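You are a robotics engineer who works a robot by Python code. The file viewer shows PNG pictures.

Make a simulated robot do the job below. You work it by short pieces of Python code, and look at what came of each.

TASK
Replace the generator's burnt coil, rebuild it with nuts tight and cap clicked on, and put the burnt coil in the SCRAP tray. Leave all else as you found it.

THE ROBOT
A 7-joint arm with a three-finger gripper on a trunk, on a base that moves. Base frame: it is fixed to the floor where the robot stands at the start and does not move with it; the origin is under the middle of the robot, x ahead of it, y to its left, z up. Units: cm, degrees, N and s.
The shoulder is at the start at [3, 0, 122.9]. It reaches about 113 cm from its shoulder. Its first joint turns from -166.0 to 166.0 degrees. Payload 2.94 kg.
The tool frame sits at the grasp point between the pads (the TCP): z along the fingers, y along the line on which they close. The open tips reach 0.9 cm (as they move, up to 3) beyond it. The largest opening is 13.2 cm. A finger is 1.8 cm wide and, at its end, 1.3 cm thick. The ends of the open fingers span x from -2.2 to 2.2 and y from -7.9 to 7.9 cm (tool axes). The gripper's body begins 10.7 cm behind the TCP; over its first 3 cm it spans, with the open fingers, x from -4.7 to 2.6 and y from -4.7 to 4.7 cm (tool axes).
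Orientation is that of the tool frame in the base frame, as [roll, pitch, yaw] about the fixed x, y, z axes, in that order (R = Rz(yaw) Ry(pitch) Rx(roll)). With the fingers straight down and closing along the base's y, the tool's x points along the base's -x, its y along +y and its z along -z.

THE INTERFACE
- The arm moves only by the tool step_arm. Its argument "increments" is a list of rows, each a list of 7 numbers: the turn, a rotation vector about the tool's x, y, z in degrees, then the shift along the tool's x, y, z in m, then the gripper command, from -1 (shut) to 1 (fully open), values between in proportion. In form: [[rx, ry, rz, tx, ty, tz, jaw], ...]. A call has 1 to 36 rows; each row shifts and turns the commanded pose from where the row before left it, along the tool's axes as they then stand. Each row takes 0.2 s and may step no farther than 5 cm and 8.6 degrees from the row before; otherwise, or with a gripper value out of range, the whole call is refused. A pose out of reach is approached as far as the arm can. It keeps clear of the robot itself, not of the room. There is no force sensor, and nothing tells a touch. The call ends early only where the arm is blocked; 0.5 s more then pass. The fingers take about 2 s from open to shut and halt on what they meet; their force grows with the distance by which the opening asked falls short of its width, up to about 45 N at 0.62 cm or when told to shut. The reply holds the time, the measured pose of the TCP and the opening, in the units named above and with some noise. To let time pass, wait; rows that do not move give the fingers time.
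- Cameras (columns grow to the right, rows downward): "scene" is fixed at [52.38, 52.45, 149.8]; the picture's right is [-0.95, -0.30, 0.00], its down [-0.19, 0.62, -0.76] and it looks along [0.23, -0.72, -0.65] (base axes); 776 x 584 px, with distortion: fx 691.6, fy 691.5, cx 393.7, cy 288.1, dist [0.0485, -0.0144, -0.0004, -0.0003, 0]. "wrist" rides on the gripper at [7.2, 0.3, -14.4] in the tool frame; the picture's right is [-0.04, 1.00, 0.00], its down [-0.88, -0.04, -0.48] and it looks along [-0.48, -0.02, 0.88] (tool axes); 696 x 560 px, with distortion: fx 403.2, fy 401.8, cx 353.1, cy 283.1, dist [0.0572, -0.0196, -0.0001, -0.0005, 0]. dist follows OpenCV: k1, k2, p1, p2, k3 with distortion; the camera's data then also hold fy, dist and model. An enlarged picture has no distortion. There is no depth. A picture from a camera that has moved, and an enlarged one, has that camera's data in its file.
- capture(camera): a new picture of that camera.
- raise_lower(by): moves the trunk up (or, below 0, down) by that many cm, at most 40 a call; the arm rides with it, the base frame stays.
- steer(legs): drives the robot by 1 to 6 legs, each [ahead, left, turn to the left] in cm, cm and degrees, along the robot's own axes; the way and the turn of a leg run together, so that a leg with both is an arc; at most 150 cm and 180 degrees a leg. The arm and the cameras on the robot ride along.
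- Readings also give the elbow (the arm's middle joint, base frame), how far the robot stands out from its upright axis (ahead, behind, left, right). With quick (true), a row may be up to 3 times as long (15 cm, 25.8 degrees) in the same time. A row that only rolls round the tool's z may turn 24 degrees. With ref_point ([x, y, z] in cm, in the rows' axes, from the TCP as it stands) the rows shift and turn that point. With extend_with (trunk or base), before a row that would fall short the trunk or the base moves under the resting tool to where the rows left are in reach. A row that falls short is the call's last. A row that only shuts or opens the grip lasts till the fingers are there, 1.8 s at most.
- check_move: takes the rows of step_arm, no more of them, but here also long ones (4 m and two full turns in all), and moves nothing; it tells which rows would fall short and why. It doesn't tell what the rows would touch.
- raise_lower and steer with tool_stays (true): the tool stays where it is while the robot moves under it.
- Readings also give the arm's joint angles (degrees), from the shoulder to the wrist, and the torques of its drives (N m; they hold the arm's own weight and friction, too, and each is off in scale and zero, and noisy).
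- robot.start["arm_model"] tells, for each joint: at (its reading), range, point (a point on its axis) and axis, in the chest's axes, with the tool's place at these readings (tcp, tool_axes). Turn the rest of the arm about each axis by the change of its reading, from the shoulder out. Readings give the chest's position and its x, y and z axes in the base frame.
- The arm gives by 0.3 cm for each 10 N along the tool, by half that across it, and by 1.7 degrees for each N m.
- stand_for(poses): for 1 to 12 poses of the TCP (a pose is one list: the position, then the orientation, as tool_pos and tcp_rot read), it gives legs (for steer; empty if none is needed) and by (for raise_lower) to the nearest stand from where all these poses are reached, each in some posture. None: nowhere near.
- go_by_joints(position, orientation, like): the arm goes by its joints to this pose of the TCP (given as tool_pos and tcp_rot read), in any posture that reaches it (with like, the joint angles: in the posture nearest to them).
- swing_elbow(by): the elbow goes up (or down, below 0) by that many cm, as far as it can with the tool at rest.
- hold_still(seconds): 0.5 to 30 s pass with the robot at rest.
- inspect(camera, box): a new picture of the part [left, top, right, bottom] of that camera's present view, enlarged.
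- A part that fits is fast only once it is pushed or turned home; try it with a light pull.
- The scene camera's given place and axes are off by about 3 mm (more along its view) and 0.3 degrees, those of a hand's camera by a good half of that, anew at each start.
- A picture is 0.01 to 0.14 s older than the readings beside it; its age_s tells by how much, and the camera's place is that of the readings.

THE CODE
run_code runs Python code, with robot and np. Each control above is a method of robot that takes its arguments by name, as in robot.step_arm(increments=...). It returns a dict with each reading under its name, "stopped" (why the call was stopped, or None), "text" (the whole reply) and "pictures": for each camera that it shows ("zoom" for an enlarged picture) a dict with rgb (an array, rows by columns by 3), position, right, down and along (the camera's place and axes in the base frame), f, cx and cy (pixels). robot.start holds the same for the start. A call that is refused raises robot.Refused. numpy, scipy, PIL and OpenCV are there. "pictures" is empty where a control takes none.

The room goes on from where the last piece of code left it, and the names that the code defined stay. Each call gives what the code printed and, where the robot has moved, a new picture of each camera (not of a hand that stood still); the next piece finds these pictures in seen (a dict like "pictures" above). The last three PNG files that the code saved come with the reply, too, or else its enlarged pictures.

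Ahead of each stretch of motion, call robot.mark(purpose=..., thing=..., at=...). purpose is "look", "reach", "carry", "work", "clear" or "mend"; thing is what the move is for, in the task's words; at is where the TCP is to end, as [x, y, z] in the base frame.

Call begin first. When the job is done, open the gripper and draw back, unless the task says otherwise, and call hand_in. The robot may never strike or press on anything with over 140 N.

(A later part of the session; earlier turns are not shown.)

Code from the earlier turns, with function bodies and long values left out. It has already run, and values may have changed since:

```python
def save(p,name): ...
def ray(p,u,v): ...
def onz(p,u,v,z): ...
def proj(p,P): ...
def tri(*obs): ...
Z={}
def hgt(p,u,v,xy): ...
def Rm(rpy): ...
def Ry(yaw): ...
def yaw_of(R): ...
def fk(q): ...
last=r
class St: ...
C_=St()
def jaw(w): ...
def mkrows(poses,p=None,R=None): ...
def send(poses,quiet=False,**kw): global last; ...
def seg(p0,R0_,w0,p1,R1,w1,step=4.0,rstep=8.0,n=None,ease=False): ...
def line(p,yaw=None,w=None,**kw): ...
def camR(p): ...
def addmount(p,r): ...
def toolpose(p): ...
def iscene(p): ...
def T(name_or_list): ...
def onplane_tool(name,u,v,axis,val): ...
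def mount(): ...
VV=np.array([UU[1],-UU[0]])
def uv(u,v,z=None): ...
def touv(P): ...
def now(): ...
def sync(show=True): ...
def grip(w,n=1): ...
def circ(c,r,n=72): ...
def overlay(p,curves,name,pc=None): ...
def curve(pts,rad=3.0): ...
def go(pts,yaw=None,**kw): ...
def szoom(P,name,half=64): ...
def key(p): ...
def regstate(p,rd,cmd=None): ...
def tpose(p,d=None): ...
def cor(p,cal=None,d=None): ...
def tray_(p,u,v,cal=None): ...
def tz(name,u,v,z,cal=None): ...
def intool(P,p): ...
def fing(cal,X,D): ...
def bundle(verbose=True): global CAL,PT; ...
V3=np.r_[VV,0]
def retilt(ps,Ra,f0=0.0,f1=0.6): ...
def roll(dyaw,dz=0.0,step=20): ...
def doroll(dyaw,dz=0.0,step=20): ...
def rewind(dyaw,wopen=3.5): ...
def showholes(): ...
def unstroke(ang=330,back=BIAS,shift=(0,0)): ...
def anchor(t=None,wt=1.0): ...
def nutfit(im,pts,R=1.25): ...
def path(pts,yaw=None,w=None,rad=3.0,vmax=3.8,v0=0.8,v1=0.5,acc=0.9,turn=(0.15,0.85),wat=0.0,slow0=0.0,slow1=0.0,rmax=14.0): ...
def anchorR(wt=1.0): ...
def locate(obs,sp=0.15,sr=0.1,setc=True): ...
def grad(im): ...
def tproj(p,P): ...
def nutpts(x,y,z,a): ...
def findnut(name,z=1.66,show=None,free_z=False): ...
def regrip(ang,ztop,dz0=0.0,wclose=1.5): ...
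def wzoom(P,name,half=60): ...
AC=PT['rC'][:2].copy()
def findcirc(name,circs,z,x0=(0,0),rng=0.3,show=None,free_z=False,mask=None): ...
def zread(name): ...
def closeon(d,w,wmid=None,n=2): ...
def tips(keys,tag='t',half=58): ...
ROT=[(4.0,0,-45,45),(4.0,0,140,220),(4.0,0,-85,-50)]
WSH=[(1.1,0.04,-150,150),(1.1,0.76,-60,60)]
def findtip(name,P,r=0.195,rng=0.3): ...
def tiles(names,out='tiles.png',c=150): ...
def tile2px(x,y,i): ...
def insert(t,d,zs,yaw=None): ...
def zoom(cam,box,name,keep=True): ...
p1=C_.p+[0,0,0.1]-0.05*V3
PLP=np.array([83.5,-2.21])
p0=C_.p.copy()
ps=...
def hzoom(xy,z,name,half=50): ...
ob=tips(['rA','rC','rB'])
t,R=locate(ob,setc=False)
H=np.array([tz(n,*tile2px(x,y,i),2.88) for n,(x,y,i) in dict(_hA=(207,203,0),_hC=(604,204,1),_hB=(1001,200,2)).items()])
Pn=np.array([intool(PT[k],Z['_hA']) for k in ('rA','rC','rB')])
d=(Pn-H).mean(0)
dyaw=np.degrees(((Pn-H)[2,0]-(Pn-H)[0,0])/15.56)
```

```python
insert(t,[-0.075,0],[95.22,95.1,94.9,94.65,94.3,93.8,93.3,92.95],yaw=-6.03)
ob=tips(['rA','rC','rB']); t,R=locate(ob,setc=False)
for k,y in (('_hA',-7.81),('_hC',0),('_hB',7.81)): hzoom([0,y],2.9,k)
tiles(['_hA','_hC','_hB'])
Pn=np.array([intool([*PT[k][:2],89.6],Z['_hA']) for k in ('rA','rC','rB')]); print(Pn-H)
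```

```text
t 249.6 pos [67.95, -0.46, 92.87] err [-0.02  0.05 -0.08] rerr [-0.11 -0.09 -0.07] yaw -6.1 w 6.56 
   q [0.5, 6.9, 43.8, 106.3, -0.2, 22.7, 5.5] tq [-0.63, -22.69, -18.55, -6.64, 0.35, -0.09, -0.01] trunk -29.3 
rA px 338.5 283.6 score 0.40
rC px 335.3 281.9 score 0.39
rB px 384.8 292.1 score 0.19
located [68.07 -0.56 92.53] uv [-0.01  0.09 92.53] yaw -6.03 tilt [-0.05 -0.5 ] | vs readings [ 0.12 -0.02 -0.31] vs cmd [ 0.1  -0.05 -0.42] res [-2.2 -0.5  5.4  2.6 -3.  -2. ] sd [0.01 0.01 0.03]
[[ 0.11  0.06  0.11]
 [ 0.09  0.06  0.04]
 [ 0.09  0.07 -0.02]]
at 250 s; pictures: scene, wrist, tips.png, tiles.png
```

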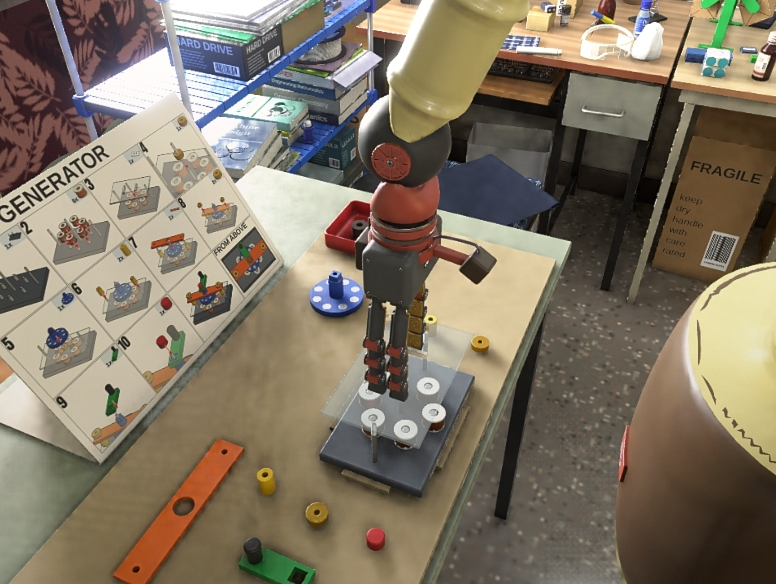

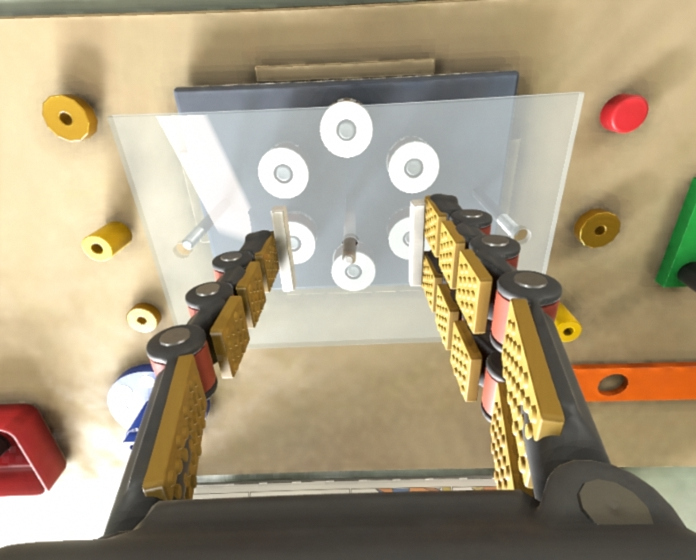

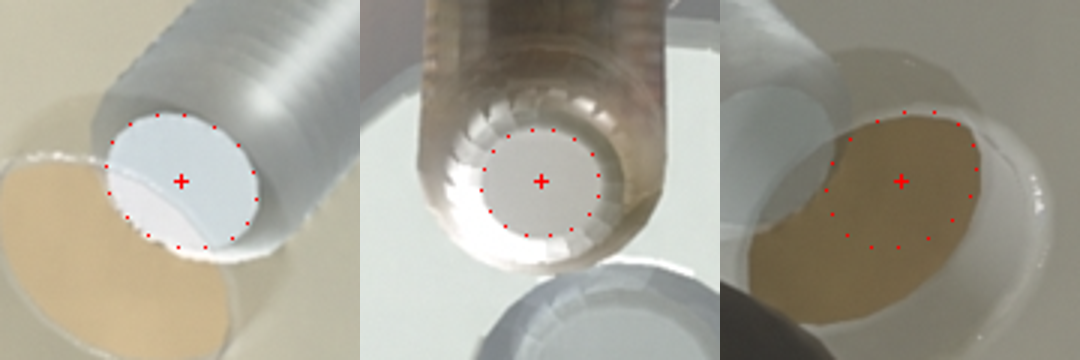

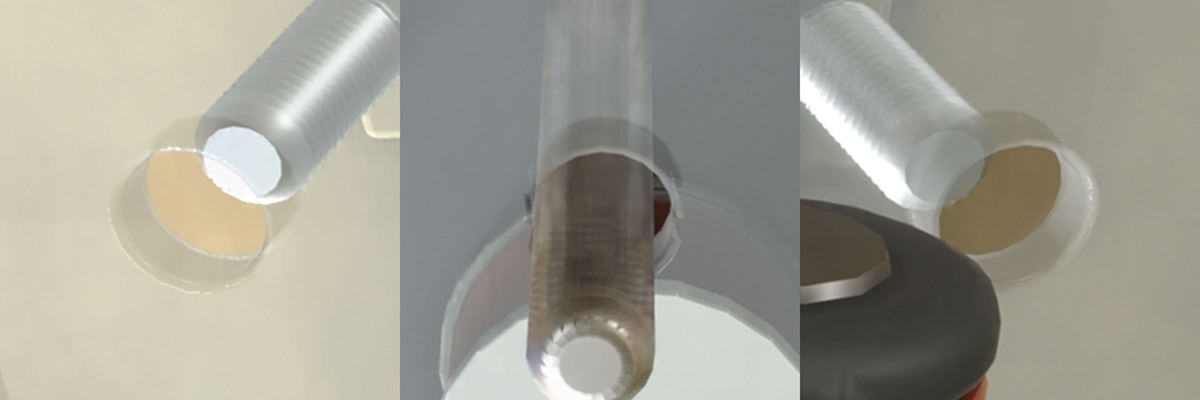

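```python
ob[2]=(ob[2][0],340.5,282.5,ob[2][3]); t,R=locate(ob,setc=False)
Pn=np.array([intool([*PT[k][:2],89.6],Z['_hA']) for k in ('rA','rC','rB')]); print(Pn-H)
d=(Pn-H).mean(0)
assert np.abs(d[:2]).max()<0.12
insert(t,d,[92.8,92.6,92.35,92.1,91.7,91.1,90.4,89.7,89.0,88.5,88.1,87.85,87.72])
ob=tips(['rA','rC','rB']); t,R=locate(ob,setc=False)
for k,y in (('_hA',-7.81),('_hC',0),('_hB',7.81)): hzoom([0,y],2.9,k)
tiles(['_hA','_hC','_hB']); szoom([*AC,85],'b',90);
```

```text
located [67.94 -0.45 92.91] uv [ 0.09 -0.05 92.91] yaw -6.10 tilt [ 0.04 -0.16] | vs readings [0.   0.09 0.07] vs cmd [-0.03  0.06 -0.04] res [ 0.  -0.4 -0.1  0.3  0.1  0.1] sd [0.02 0.01 0.03]
[[-0.04 -0.06  0.45]
 [-0.04 -0.06  0.43]
 [-0.03 -0.04  0.41]]
t 252.5 pos [68.1, -0.48, 87.79] err [0.13 0.03 0.07] rerr [-0.11 -0.09 -0.07] yaw -6.1 w 6.56 
   q [0.6, 12.4, 46.7, 103.1, -0.2, 17.5, 5.5] tq [-0.86, -24.57, -18.64, -5.81, 0.2, -0.23, -0.08] trunk -29.3 
rA px 346.5 272.4 score 0.57
rC px 338.7 270.2 score 0.40
rB px 336.1 271.4 score 0.38
located [68.02 -0.52 87.85] uv [ 0.03  0.04 87.85] yaw -6.12 tilt [ 0.06 -0.08] | vs readings [-0.03  0.1   0.08] vs cmd [ 0.05 -0.01  0.13] res [ 0.2 -0.5 -0.4  0.3  0.3  0.2] sd [0.01 0.01 0.02]
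at 253 s; pictures: scene, wrist, tips.png, tiles.png, b.png
```

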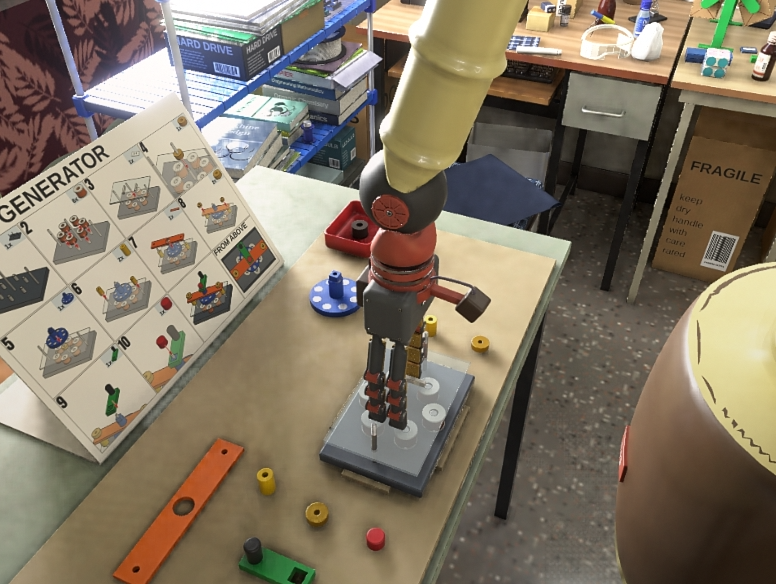

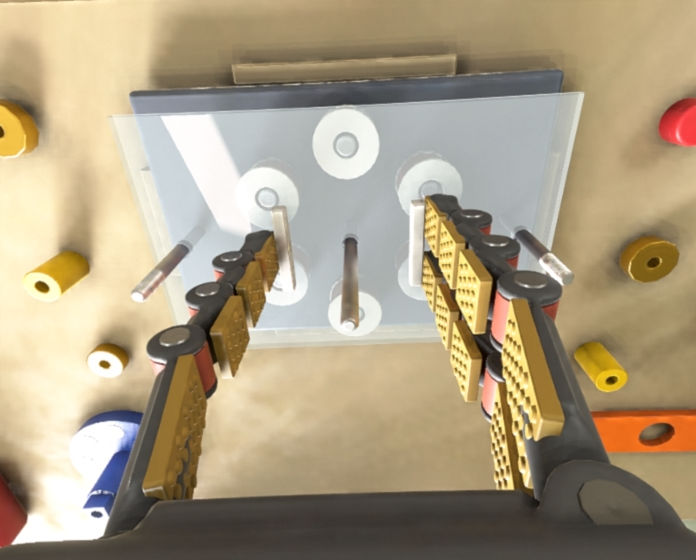

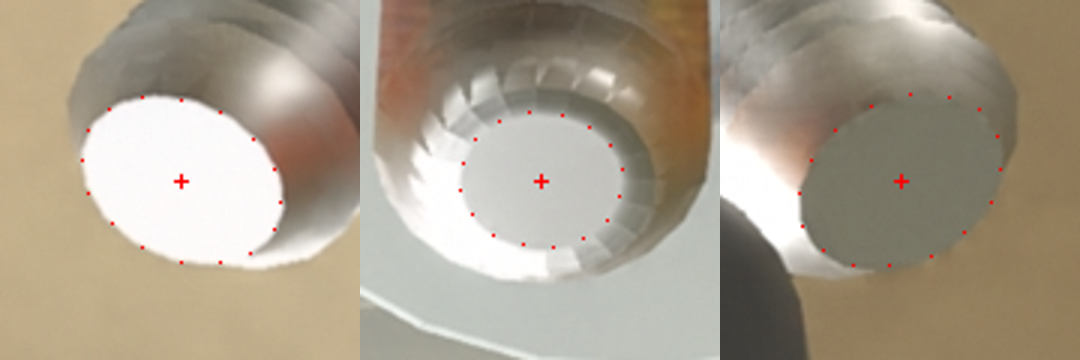

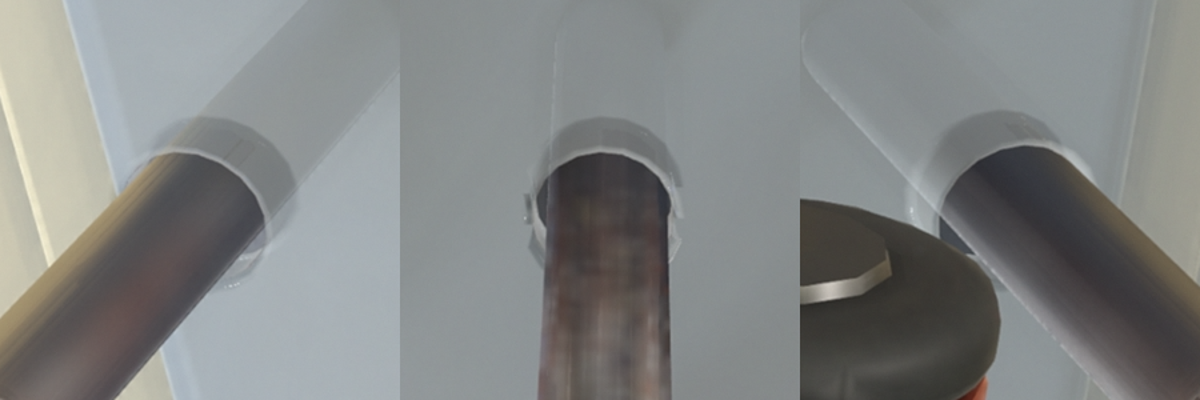

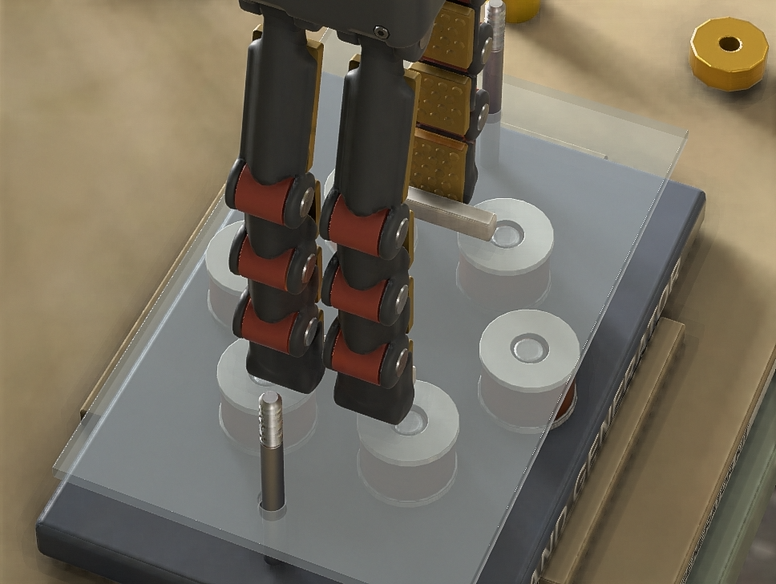

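```python
anchor(t,0.8)
send([(C_.p-[0,0,0.08],C_.R,C_.w)],quiet=True)
robot.mark(purpose='clear',thing='clear plate',at=list(C_.p))
grip(7.6)
WP=np.array([75.35,-17.42])
robot.mark(purpose='reach',thing='generator washer',at=[*WP,83.83])
go([[*AC,97.3],[*WP,95.5],[*WP,83.85]],yaw=83.9,w=3.6,wat=0.1,rad=[2.0,6],turn=(0.12,0.8),v1=0.4)
zoom('wrist',[270,170,440,307],'wp0'); z=zread('wp0')-81.83; print(z,findcirc('wp0',WSH,z,show='a.png'),findcirc('wp0',WSH,z,free_z=True)); szoom(uv(0,0,86),'b',70);
```

```text
anchor [ 0.04 -0.01  0.1 ] -> [68.01 -0.52 87.82]
t 253.6 pos [67.99, -0.51, 87.7] err [-0.02  0.01 -0.04] rerr [-0.2   0.02 -0.07] yaw -6.1 w 7.59 
   q [0.6, 12.6, 46.8, 103.0, -0.2, 17.4, 5.5] tq [-0.61, -24.26, -17.93, -4.55, 0.27, -0.07, -0.09] trunk -29.3 
t 258.2 pos [75.44, -17.54, 83.93] err [ 0.09 -0.12  0.08] rerr [-0.21 -0.08  0.  ] yaw 83.9 w 3.6 
   q [19.1, 27.1, 41.9, 87.4, -0.3, 23.1, -102.8] tq [-0.72, -29.91, -19.84, -6.43, 0.31, 0.12, -0.02] trunk -29.3 
2.0210937920236915 (array([-0.13,  0.16,  2.02]), np.float64(0.49001312255859375)) (array([-0.14,  0.16,  2.03]), np.float64(0.4900302588939667))
at 258 s; pictures: scene, wrist, wp0.png, a.png, b.png
```

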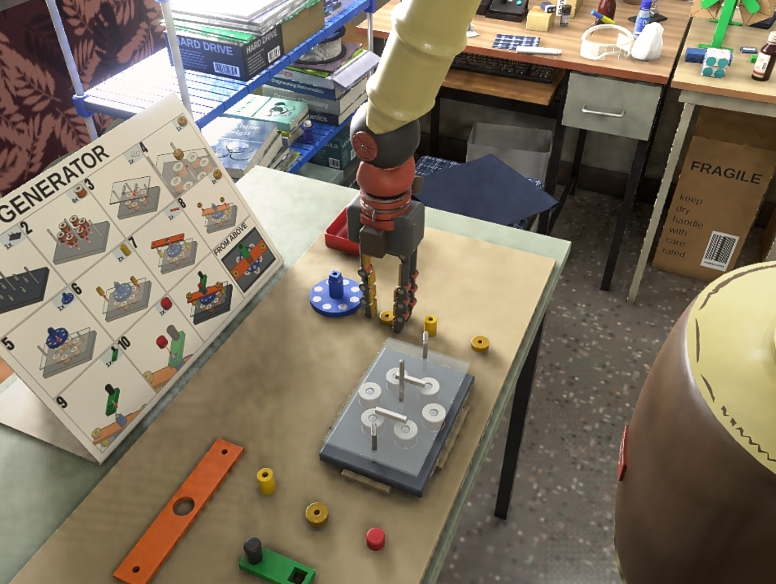

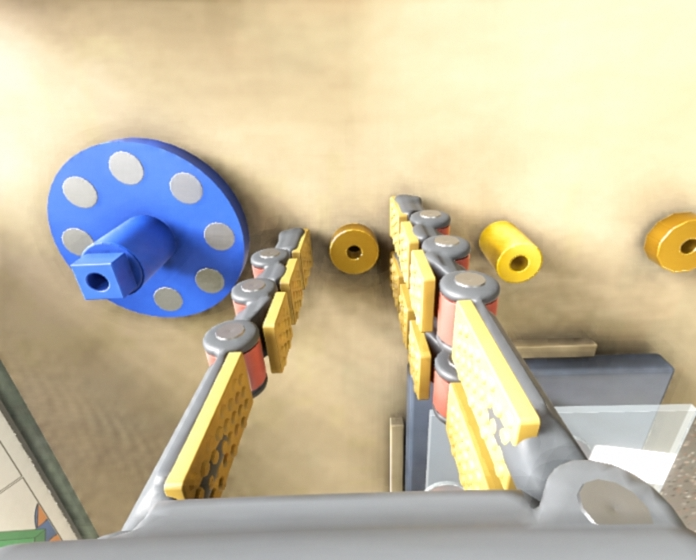

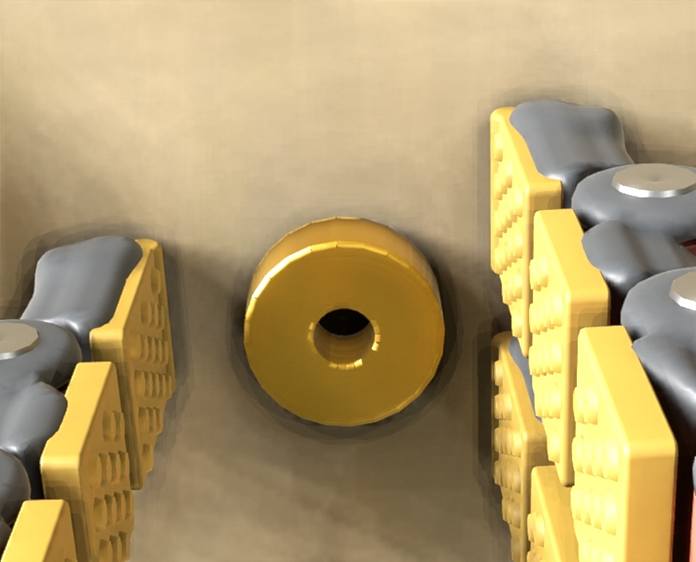

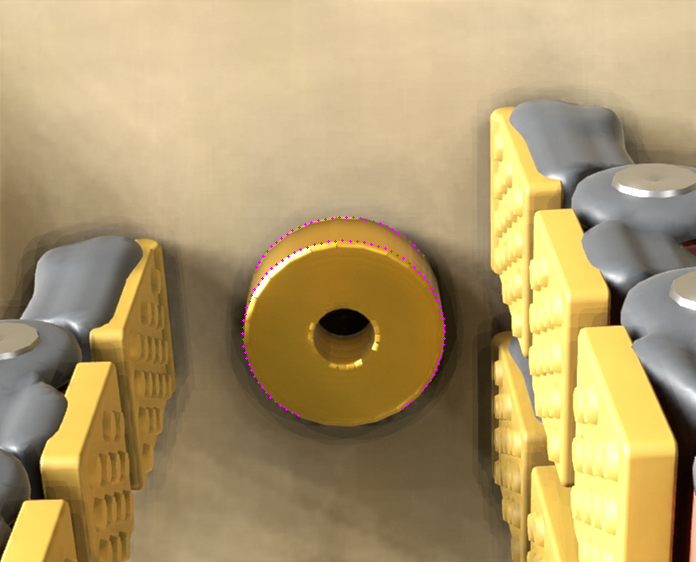

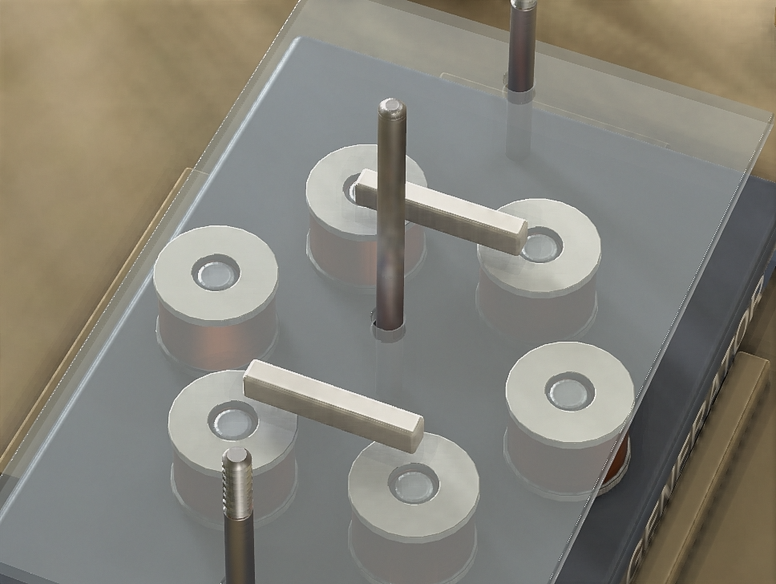

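```python
closeon([-0.11,0.09,0],1.55,2.8)
robot.mark(purpose='carry',thing='generator washer',at=[*AC,87.85])
go([[*WP,96.3],[*AC,96.3],[*AC,95.05]],rad=[6,1.2],v0=0.6,v1=0.4)
ob=tips(['rA','rB']); t,R=locate(ob,setc=False)
zoom('wrist',[270,170,440,307],'wp1'); v,s=findcirc('wp1',WSH,2.02,show='a.png'); pin=intool(PT['rC'],Z['wp1']); print(v,s,'axle',pin,'d',pin-v); szoom([*AC,92],'b',40);
```

```text
t 259.9 pos [75.32, -17.32, 83.91] err [ 0.05 -0.02  0.06] rerr [-0.21 -0.08  0.  ] yaw 83.9 w 2.03 
   q [18.9, 27.0, 42.0, 87.5, -0.2, 23.1, -102.7] tq [-0.46, -29.01, -18.36, -5.32, 0.33, 0.2, -0.04] trunk -29.3 
t 263.4 pos [67.94, -0.37, 95.02] err [-0.05  0.15 -0.03] rerr [-0.2   0.02 -0.  ] yaw 83.9 w 2.03 
   q [0.4, 4.9, 42.5, 107.3, -0.3, 25.1, -84.2] tq [0.07, -22.62, -18.35, -6.5, 0.23, -0.01, 0.0] trunk -29.3 
rA px 342.9 275.9 score 0.48
rB px 348.2 283.3 score 0.36
located [67.94 -0.43 95.  ] uv [ 0.11 -0.06 95.  ] yaw 83.85 tilt [-0.04 -0.23] | vs readings [-0.01 -0.06  0.04] vs cmd [-0.05  0.09 -0.05] res [ 0.3 -0.1 -0.4  0.1] sd [0.02 0.02 0.04]
[0.02 0.08 2.02] 0.47953498363494873 axle [ 0.07 -0.06  3.17] d [ 0.04 -0.14  1.15]
at 263 s; pictures: scene, wrist, wp1.png, a.png, b.png
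```

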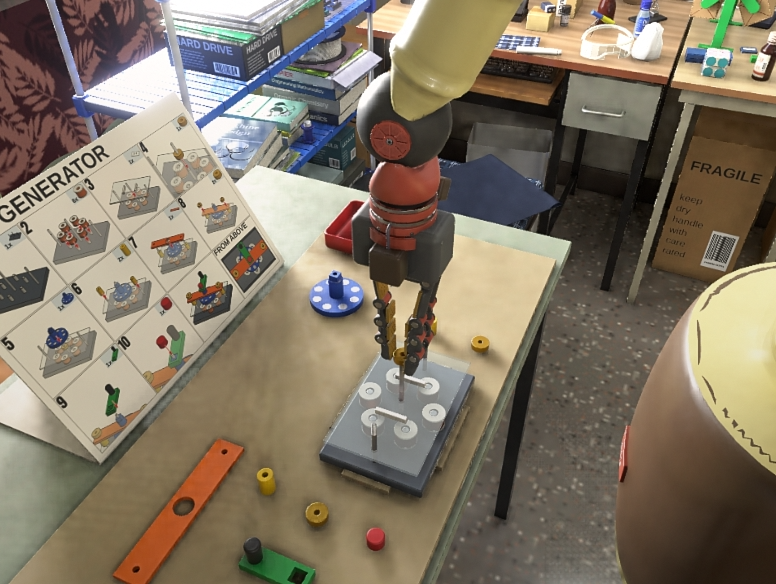

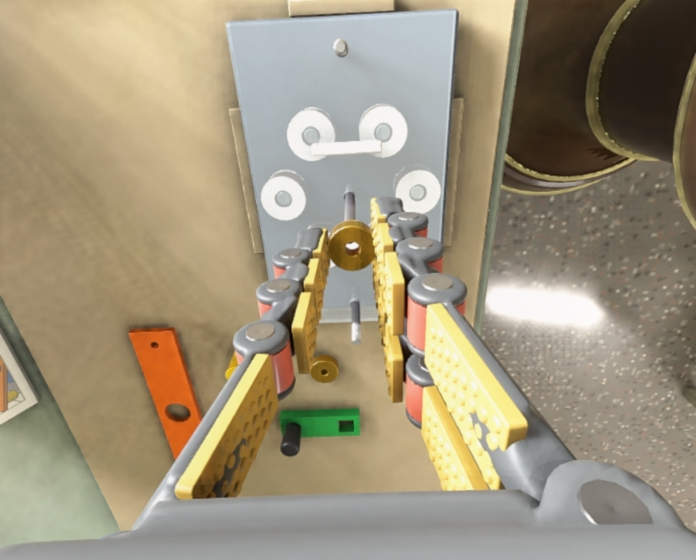

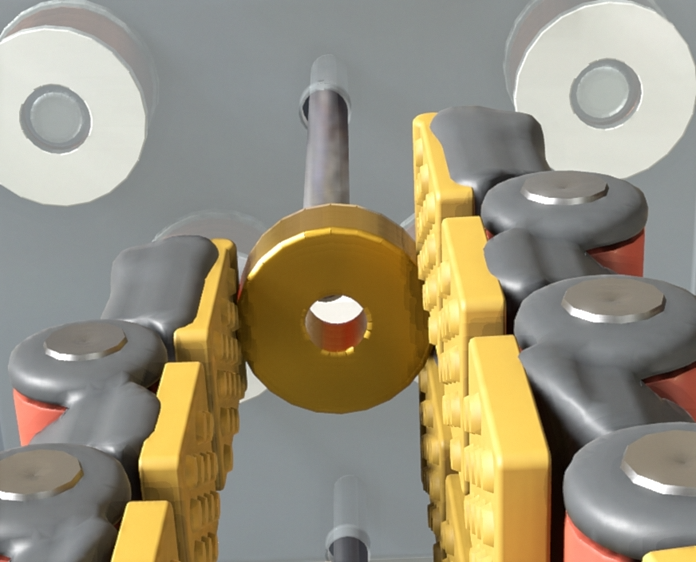

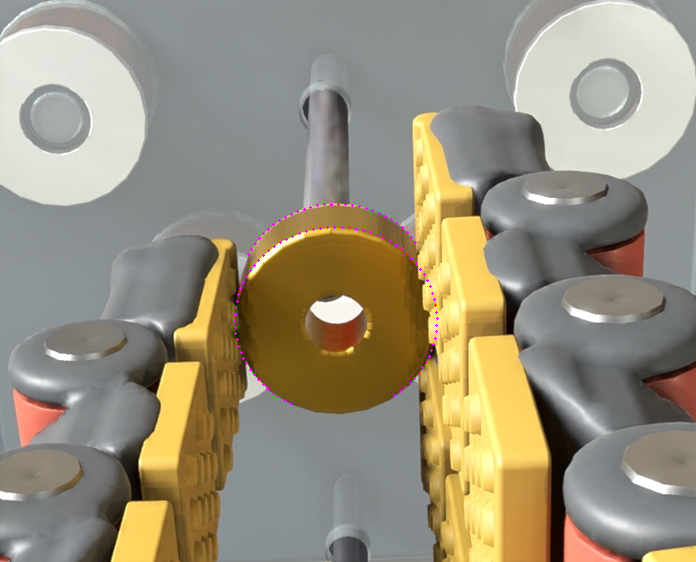

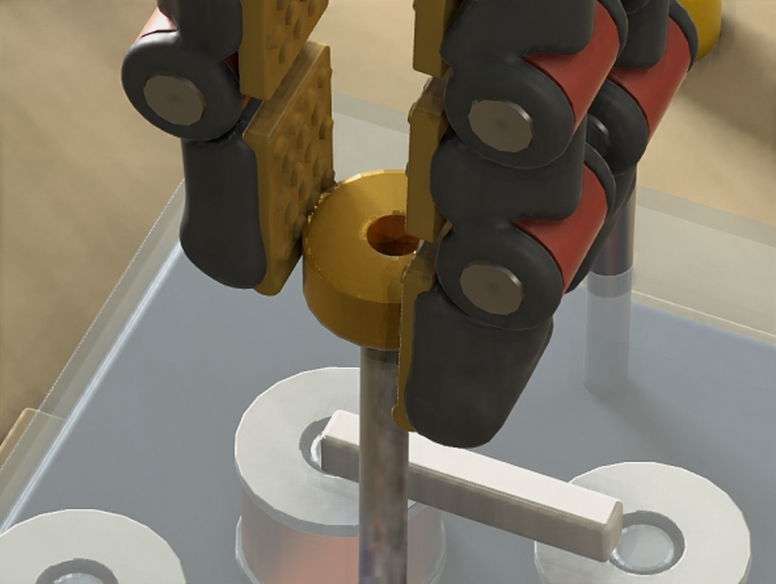

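```python
insert(t,[0.03,-0.135],[94.97,94.9,94.75,94.55,94.3,94.0,93.6])
ob=tips(['rA','rB']); t,R=locate(ob,setc=False)
zoom('wrist',[270,170,440,307],'wp2'); v,s=findcirc('wp2',WSH,2.02); pin=intool(PT['rC'],Z['wp2']); print(v,s,'axle',pin,'d',pin-v); szoom([*AC,92],'b',40);
```

```text
t 265.4 pos [68.16, -0.54, 93.72] err [ 0.09 -0.06  0.12] rerr [-0.14 -0.39 -0.1 ] yaw 83.8 w 2.03 
   q [0.5, 6.2, 43.4, 106.6, -0.2, 23.3, -84.3] tq [-0.82, -23.24, -18.95, -6.89, 0.3, -0.21, -0.03] trunk -29.3 
rA px 347.1 271.2 score 0.50
rB px 350.0 278.2 score 0.37
located [68.08 -0.48 93.65] uv [ 0.08  0.09 93.65] yaw 83.82 tilt [ 0.37 -0.2 ] | vs readings [-0.05  0.08  0.02] vs cmd [ 0.02 -0.    0.05] res [ 0.1  0.  -0.   0. ] sd [0.01 0.02 0.03]
[0.02 0.08 2.02] 0.47852039337158203 axle [0.04 0.11 1.82] d [ 0.02  0.03 -0.2 ]
at 265 s; pictures: scene, wrist, tips.png, wp2.png, b.png
```

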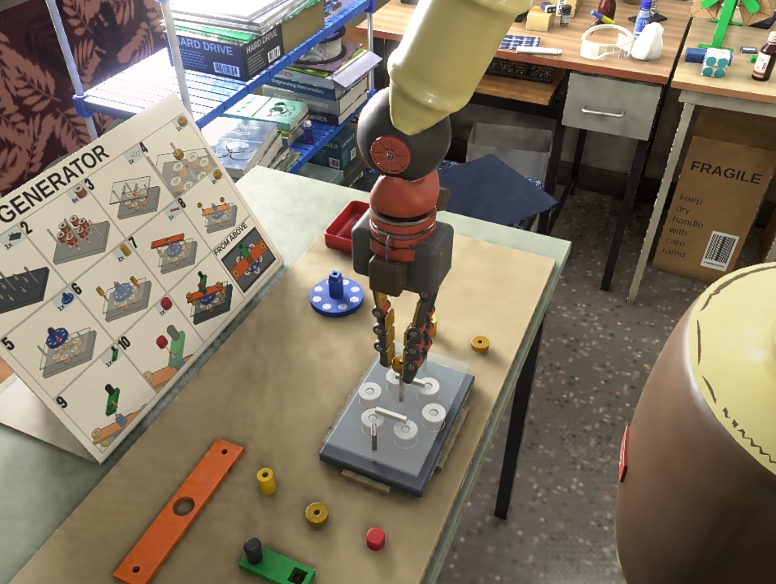

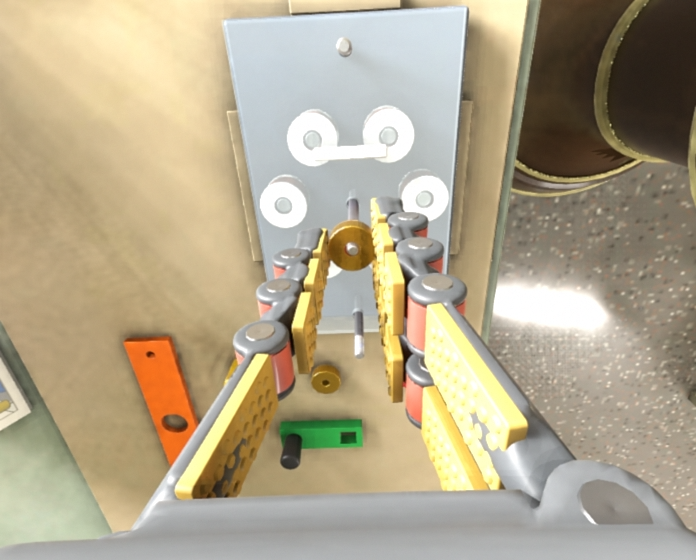

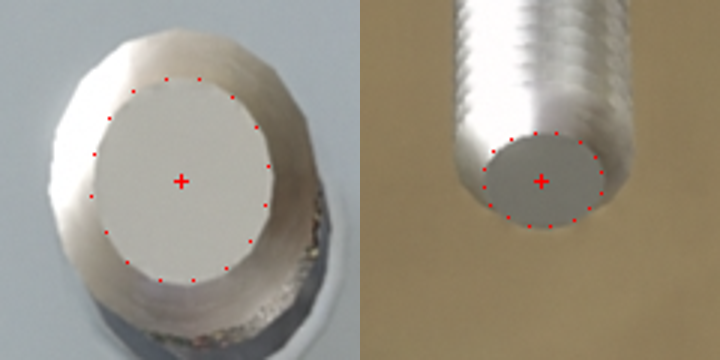

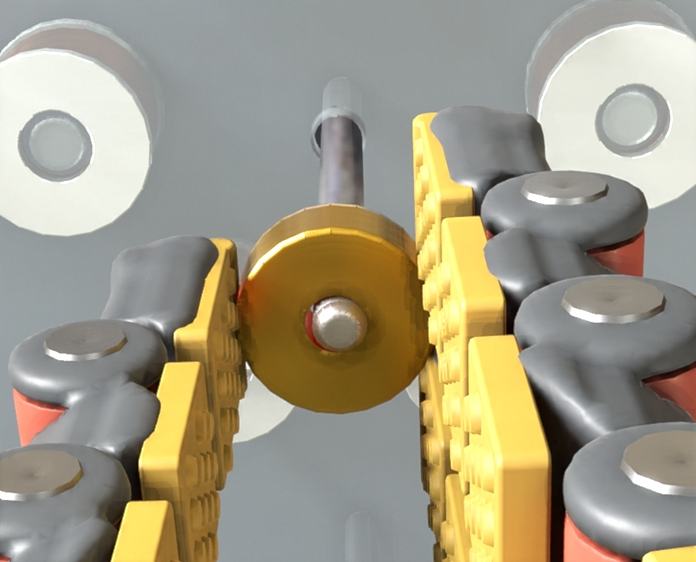

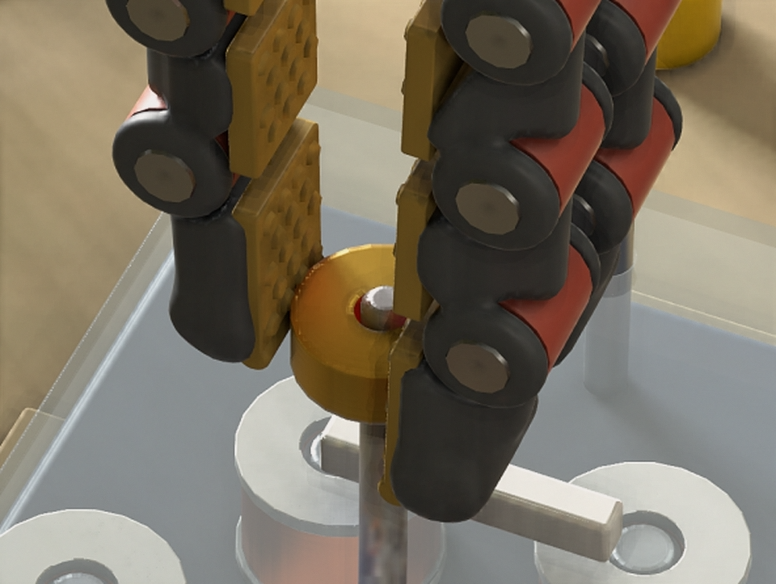

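```python
insert(t,[0.01,0.04],[93.1,92.3,91.3,90.3,89.4,88.7,88.25,87.98,87.85])
ob=tips(['rA','rC','rB']); t,R=locate(ob,setc=False); anchor(t,0.6)
robot.mark(purpose='clear',thing='generator washer',at=list(C_.p))
grip(3.8)
zoom('wrist',[270,170,440,307],'_w'); print(findcirc('_w',WSH,t[2]-85.83))
RP=np.array([83.92,-19.39])
robot.mark(purpose='reach',thing='generator rotor',at=[*RP,85.03])
go([[*C_.p[:2],97.3],[*RP,95.5],[*RP,85.03]],rad=[2.0,6],v1=0.5)
zoom('wrist',[230,130,470,323],'rp0'); z=zread('rp0')-82.05; print(z,findcirc('rp0',ROT,z,show='a.png'),findcirc('rp0',ROT,z,free_z=True)); szoom(uv(0,0,86),'b',70);
```

```text
t 267.3 pos [68.11, -0.32, 87.93] err [0.07 0.16 0.08] rerr [-0.14 -0.39 -0.1 ] yaw 83.8 w 2.03 
   q [0.6, 12.2, 46.8, 103.3, -0.3, 17.2, -84.3] tq [-0.47, -22.34, -17.54, -4.98, 0.51, 0.15, -0.26] trunk -29.3 
rA px 335.8 235.0 score 0.49
rC px 327.6 291.8 score 0.09
rB px 344.5 282.7 score 0.34
located [68.02 -0.51 87.91] uv [ 0.04  0.03 87.91] yaw 83.83 tilt [ 0.43 -0.09] | vs readings [-0.11 -0.03 -0.02] vs cmd [-0.02 -0.02  0.06] res [-0.9  0.5  2.1 -2.  -1.   1.5] sd [0.01 0.01 0.02]
anchor [-0.01 -0.01  0.03] -> [68.03 -0.5  87.88]
t 268.3 pos [68.09, -0.36, 87.88] err [ 0.06  0.14 -0.  ] rerr [-0.14 -0.39 -0.1 ] yaw 83.8 w 3.87 
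   q [0.6, 12.3, 46.8, 103.3, -0.4, 17.2, -84.2] tq [-0.4, -22.68, -17.31, -4.71, 0.38, 0.24, -0.12] trunk -29.3 
(array([-0.05,  0.07,  2.08]), np.float64(0.4978518486022949))
t 272.4 pos [83.99, -19.22, 85.12] err [0.07 0.17 0.09] rerr [-0.14 -0.39 -0.1 ] yaw 83.8 w 3.87 
   q [18.0, 35.6, 35.6, 75.9, 0.0, 32.3, -102.1] tq [-0.41, -34.14, -21.84, -8.37, 0.17, 0.16, -0.02] trunk -29.3 
2.9924071889209642 (array([0.09, 0.19, 2.99]), np.float64(0.48219209909439087)) (array([0.09, 0.17, 3.02]), np.float64(0.48214659094810486))
at 272 s; pictures: scene, wrist, rp0.png, a.png, b.png
```

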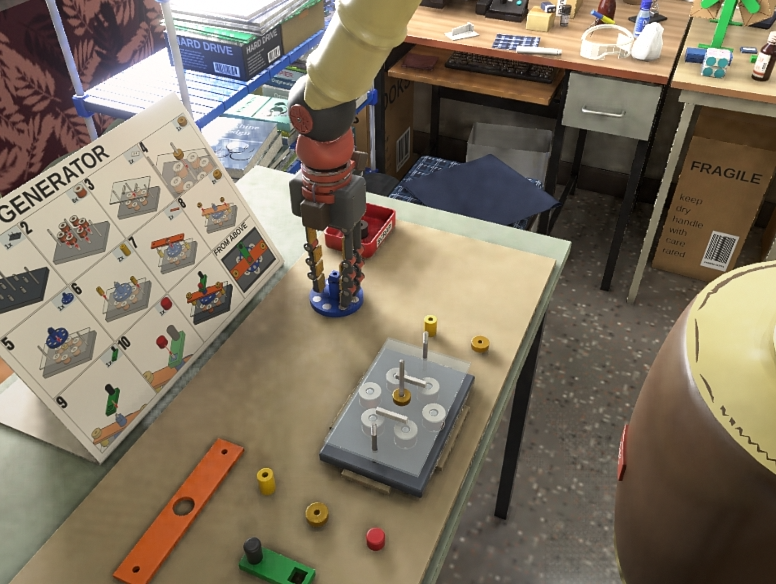

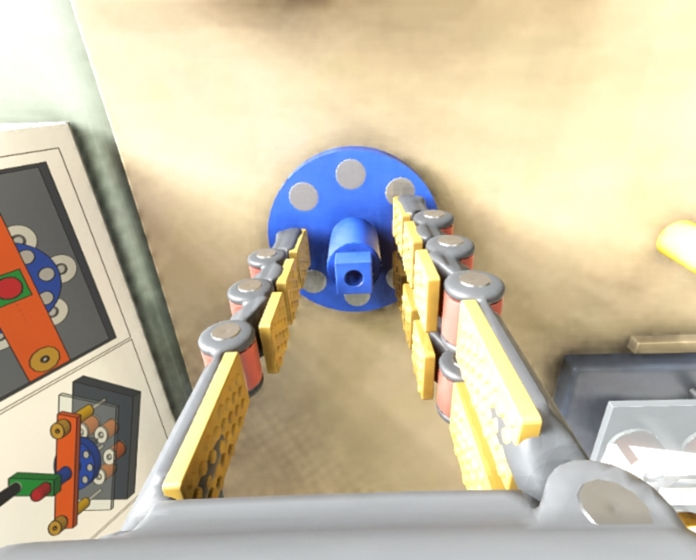

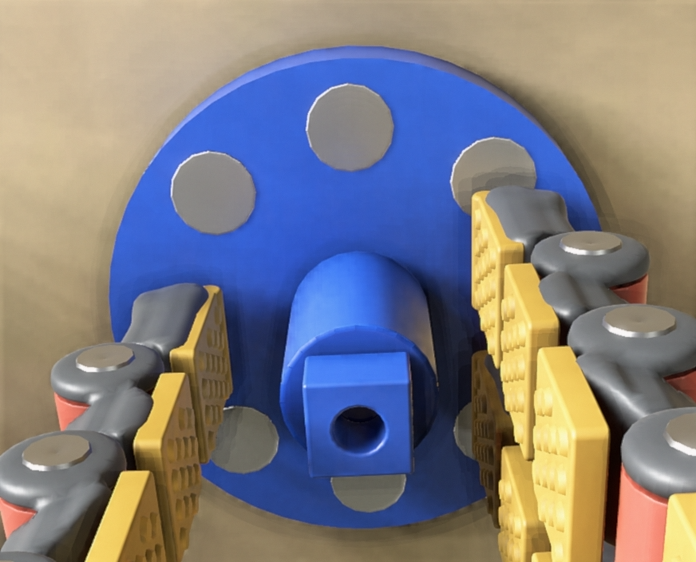

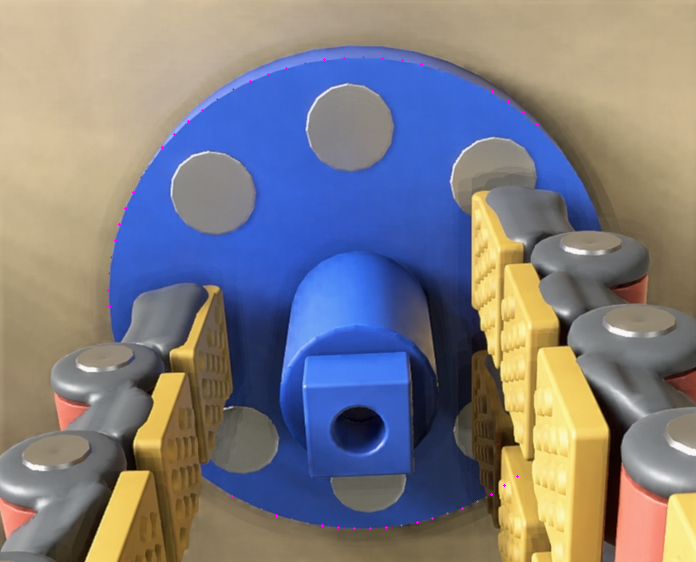

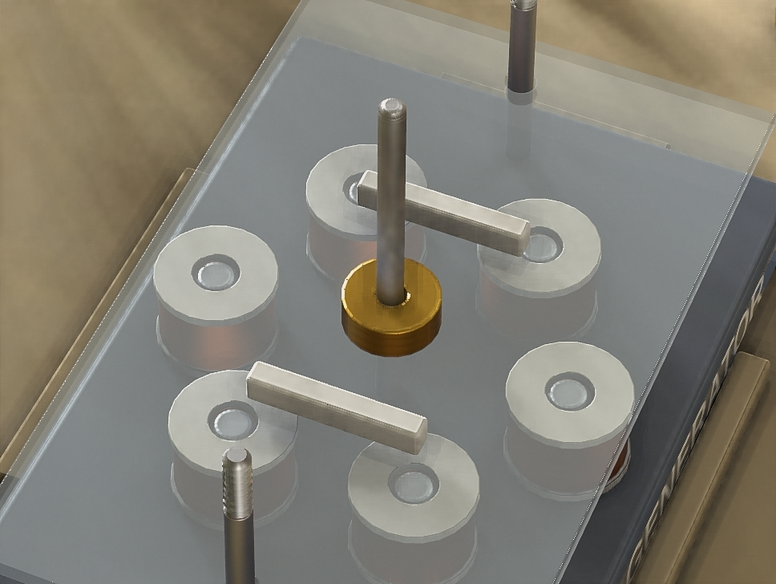

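```python
closeon([0.12,0.09,0],1.5,3.0)
anchorR(0.7)
robot.mark(purpose='carry',thing='generator rotor',at=[*AC,89.85])
go([[*RP,97.5],[*(AC+0.08*VV),97.5],[*(AC+0.08*VV),96.3]],rad=[6,1.2],v0=0.6,v1=0.4)
ob=tips(['rA','rB'])
zoom('wrist',[230,130,470,323],'rp1'); v,s=findcirc('rp1',ROT,2.99,show='a.png',rng=0.2); print(v,s); szoom([*AC,91],'b',55);
t,R=locate(ob[:1],setc=False); pin=intool(PT['rC'],Z['rp1']); print('axle',pin,'d',pin-v)
```

```text
t 274.3 pos [83.85, -19.42, 84.92] err [ 0.03  0.08 -0.11] rerr [-0.01 -0.1  -0.  ] yaw 83.9 w 2.06 
   q [18.2, 35.6, 35.6, 75.9, 0.1, 32.4, -102.3] tq [0.12, -34.81, -21.67, -8.04, 0.3, 0.06, -0.05] trunk -29.3 
anchorR [-0.04 -0.08 -0.02]
t 278.1 pos [68.18, -0.62, 96.4] err [ 0.11 -0.09  0.1 ] rerr [-0.1   0.01 -0.  ] yaw 83.9 w 2.06 
   q [0.7, 3.5, 41.9, 107.7, -0.1, 26.7, -84.7] tq [-0.1, -22.04, -18.91, -7.37, 0.23, 0.03, -0.08] trunk -29.3 
rA px 334.0 286.3 score 0.48
rB px 342.0 287.5 score 0.36
[-0.05  0.09  2.99] 0.45950382947921753
located [67.98 -0.59 96.35] uv [-0.05  0.   96.35] yaw 83.89 tilt [ 0.01 -0.1 ] | vs readings [-0.15  0.02 -0.  ] vs cmd [-0.08 -0.07  0.05] res [ 0.1 -0. ] sd [0.02 0.02 0.15]
axle [-0.08  0.01  4.51] d [-0.03 -0.08  1.52]
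at 278 s; pictures: scene, wrist, rp1.png, a.png, b.png
```

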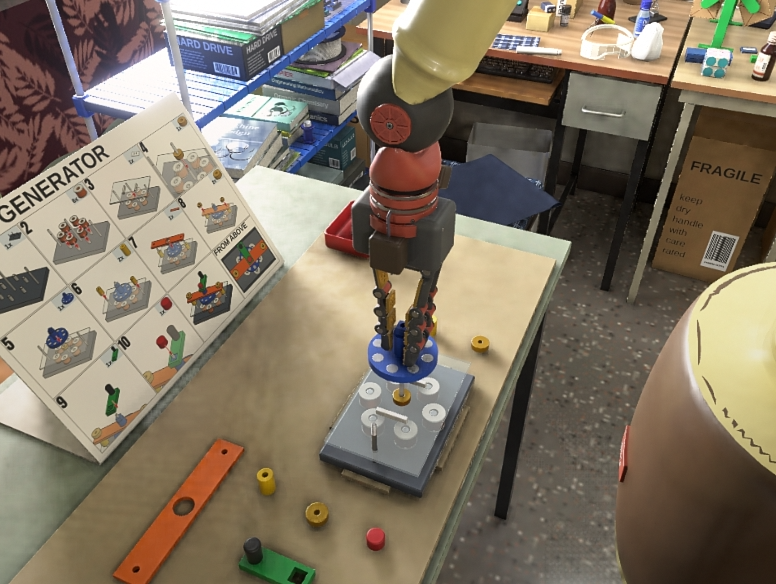

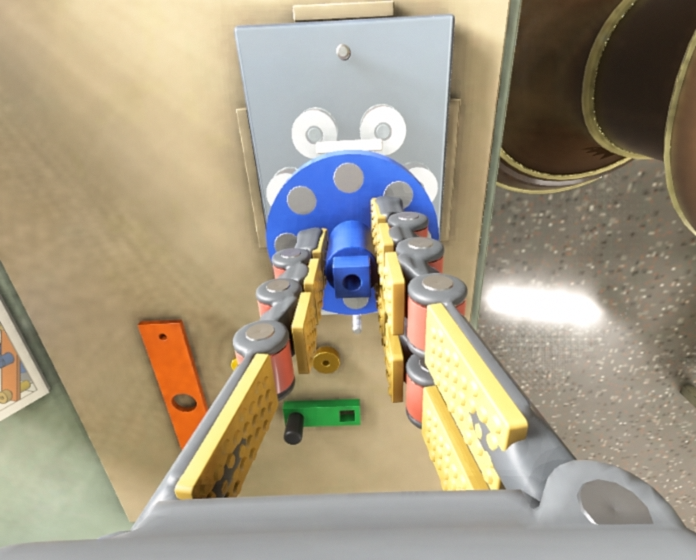

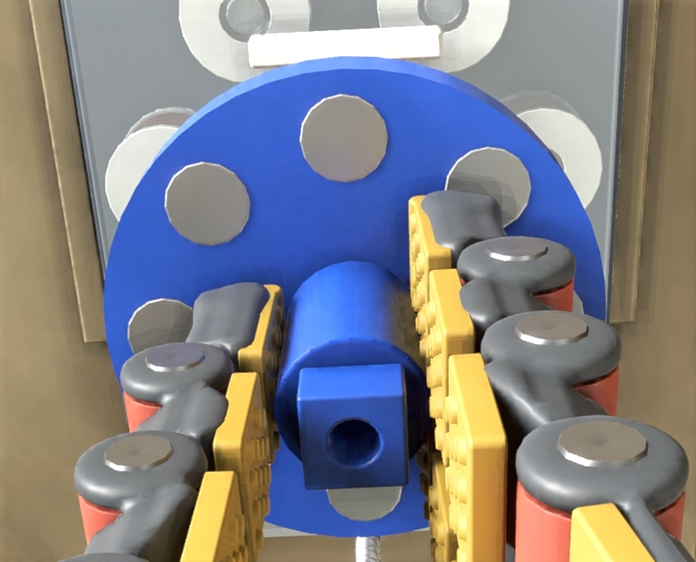

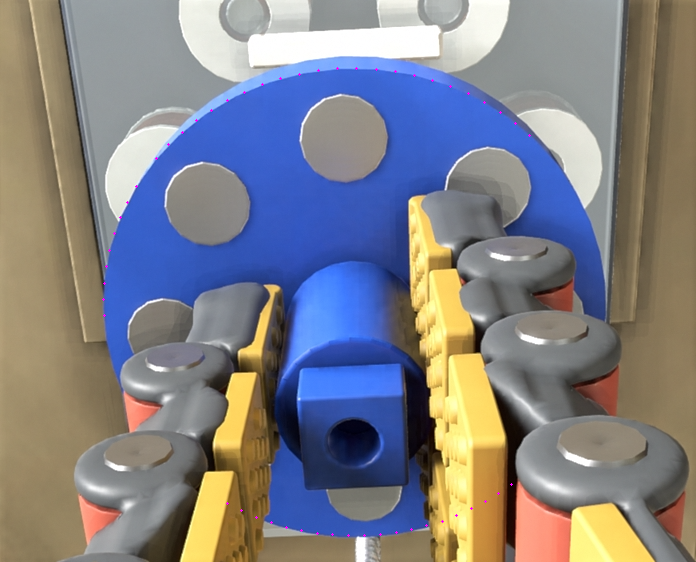

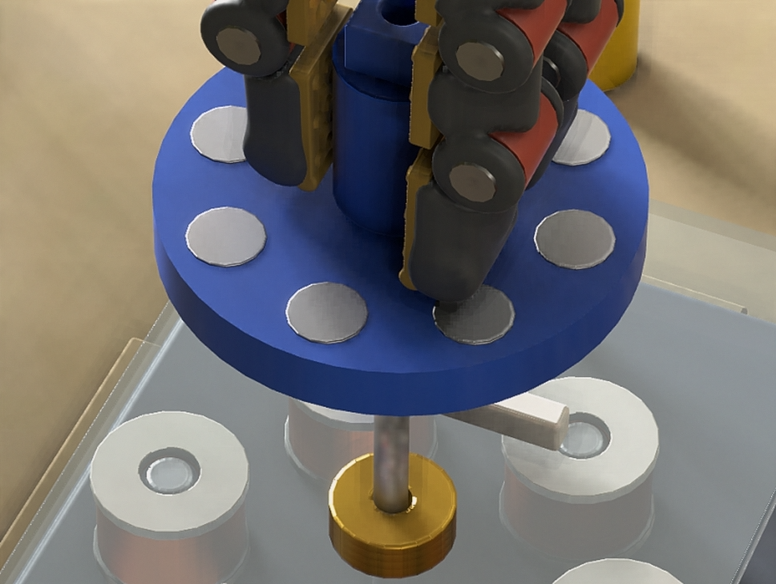

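```python
t,R=locate(ob,setc=False); pin=intool(PT['rC'],Z['rp1']); print('d',pin-v)
insert(t,[-0.04,-0.06],[96.25,96.1,95.9,95.7,95.45,95.15,94.8])
ob=tips(['rA','rB']); t,R=locate(ob[:1],setc=False)
zoom('wrist',[230,130,470,323],'rp2'); v,s=findcirc('rp2',ROT,2.99,rng=0.2); pin=intool([*AC,91.2],Z['rp2']); print(v,s,'axle',pin,'d',pin-v)
```

```text
located [67.99 -0.6  96.33] uv [-0.05  0.01 96.33] yaw 83.86 tilt [ 0.01 -0.1 ] | vs readings [-0.14  0.01 -0.02] vs cmd [-0.08 -0.07  0.03] res [ 0.3  0.  -0.2 -0. ] sd [0.02 0.02 0.04]
d [-0.03 -0.07  1.51]
t 279.9 pos [68.14, -0.51, 94.7] err [ 0.09  0.05 -0.1 ] rerr [-0.1   0.01 -0.  ] yaw 83.9 w 2.06 
   q [0.7, 5.1, 42.9, 106.9, -0.1, 25.0, -84.6] tq [-0.24, -23.16, -18.5, -6.87, 0.15, -0.03, -0.05] trunk -29.3 
rA px 339.5 284.9 score 0.48
rB px 345.4 287.6 score 0.34
located [68.06 -0.58 94.67] uv [-0.02  0.08 94.67] yaw 83.90 tilt [ 0.01 -0.1 ] | vs readings [-0.1  -0.04 -0.  ] vs cmd [ 0.   -0.02 -0.13] res [ 0.1 -0. ] sd [0.02 0.02 0.15]
[-0.05  0.09  2.99] 0.45762667059898376 axle [-0.06  0.08  3.47] d [-0.   -0.01  0.48]
at 280 s; pictures: scene, wrist, tips.png, rp2.png
```

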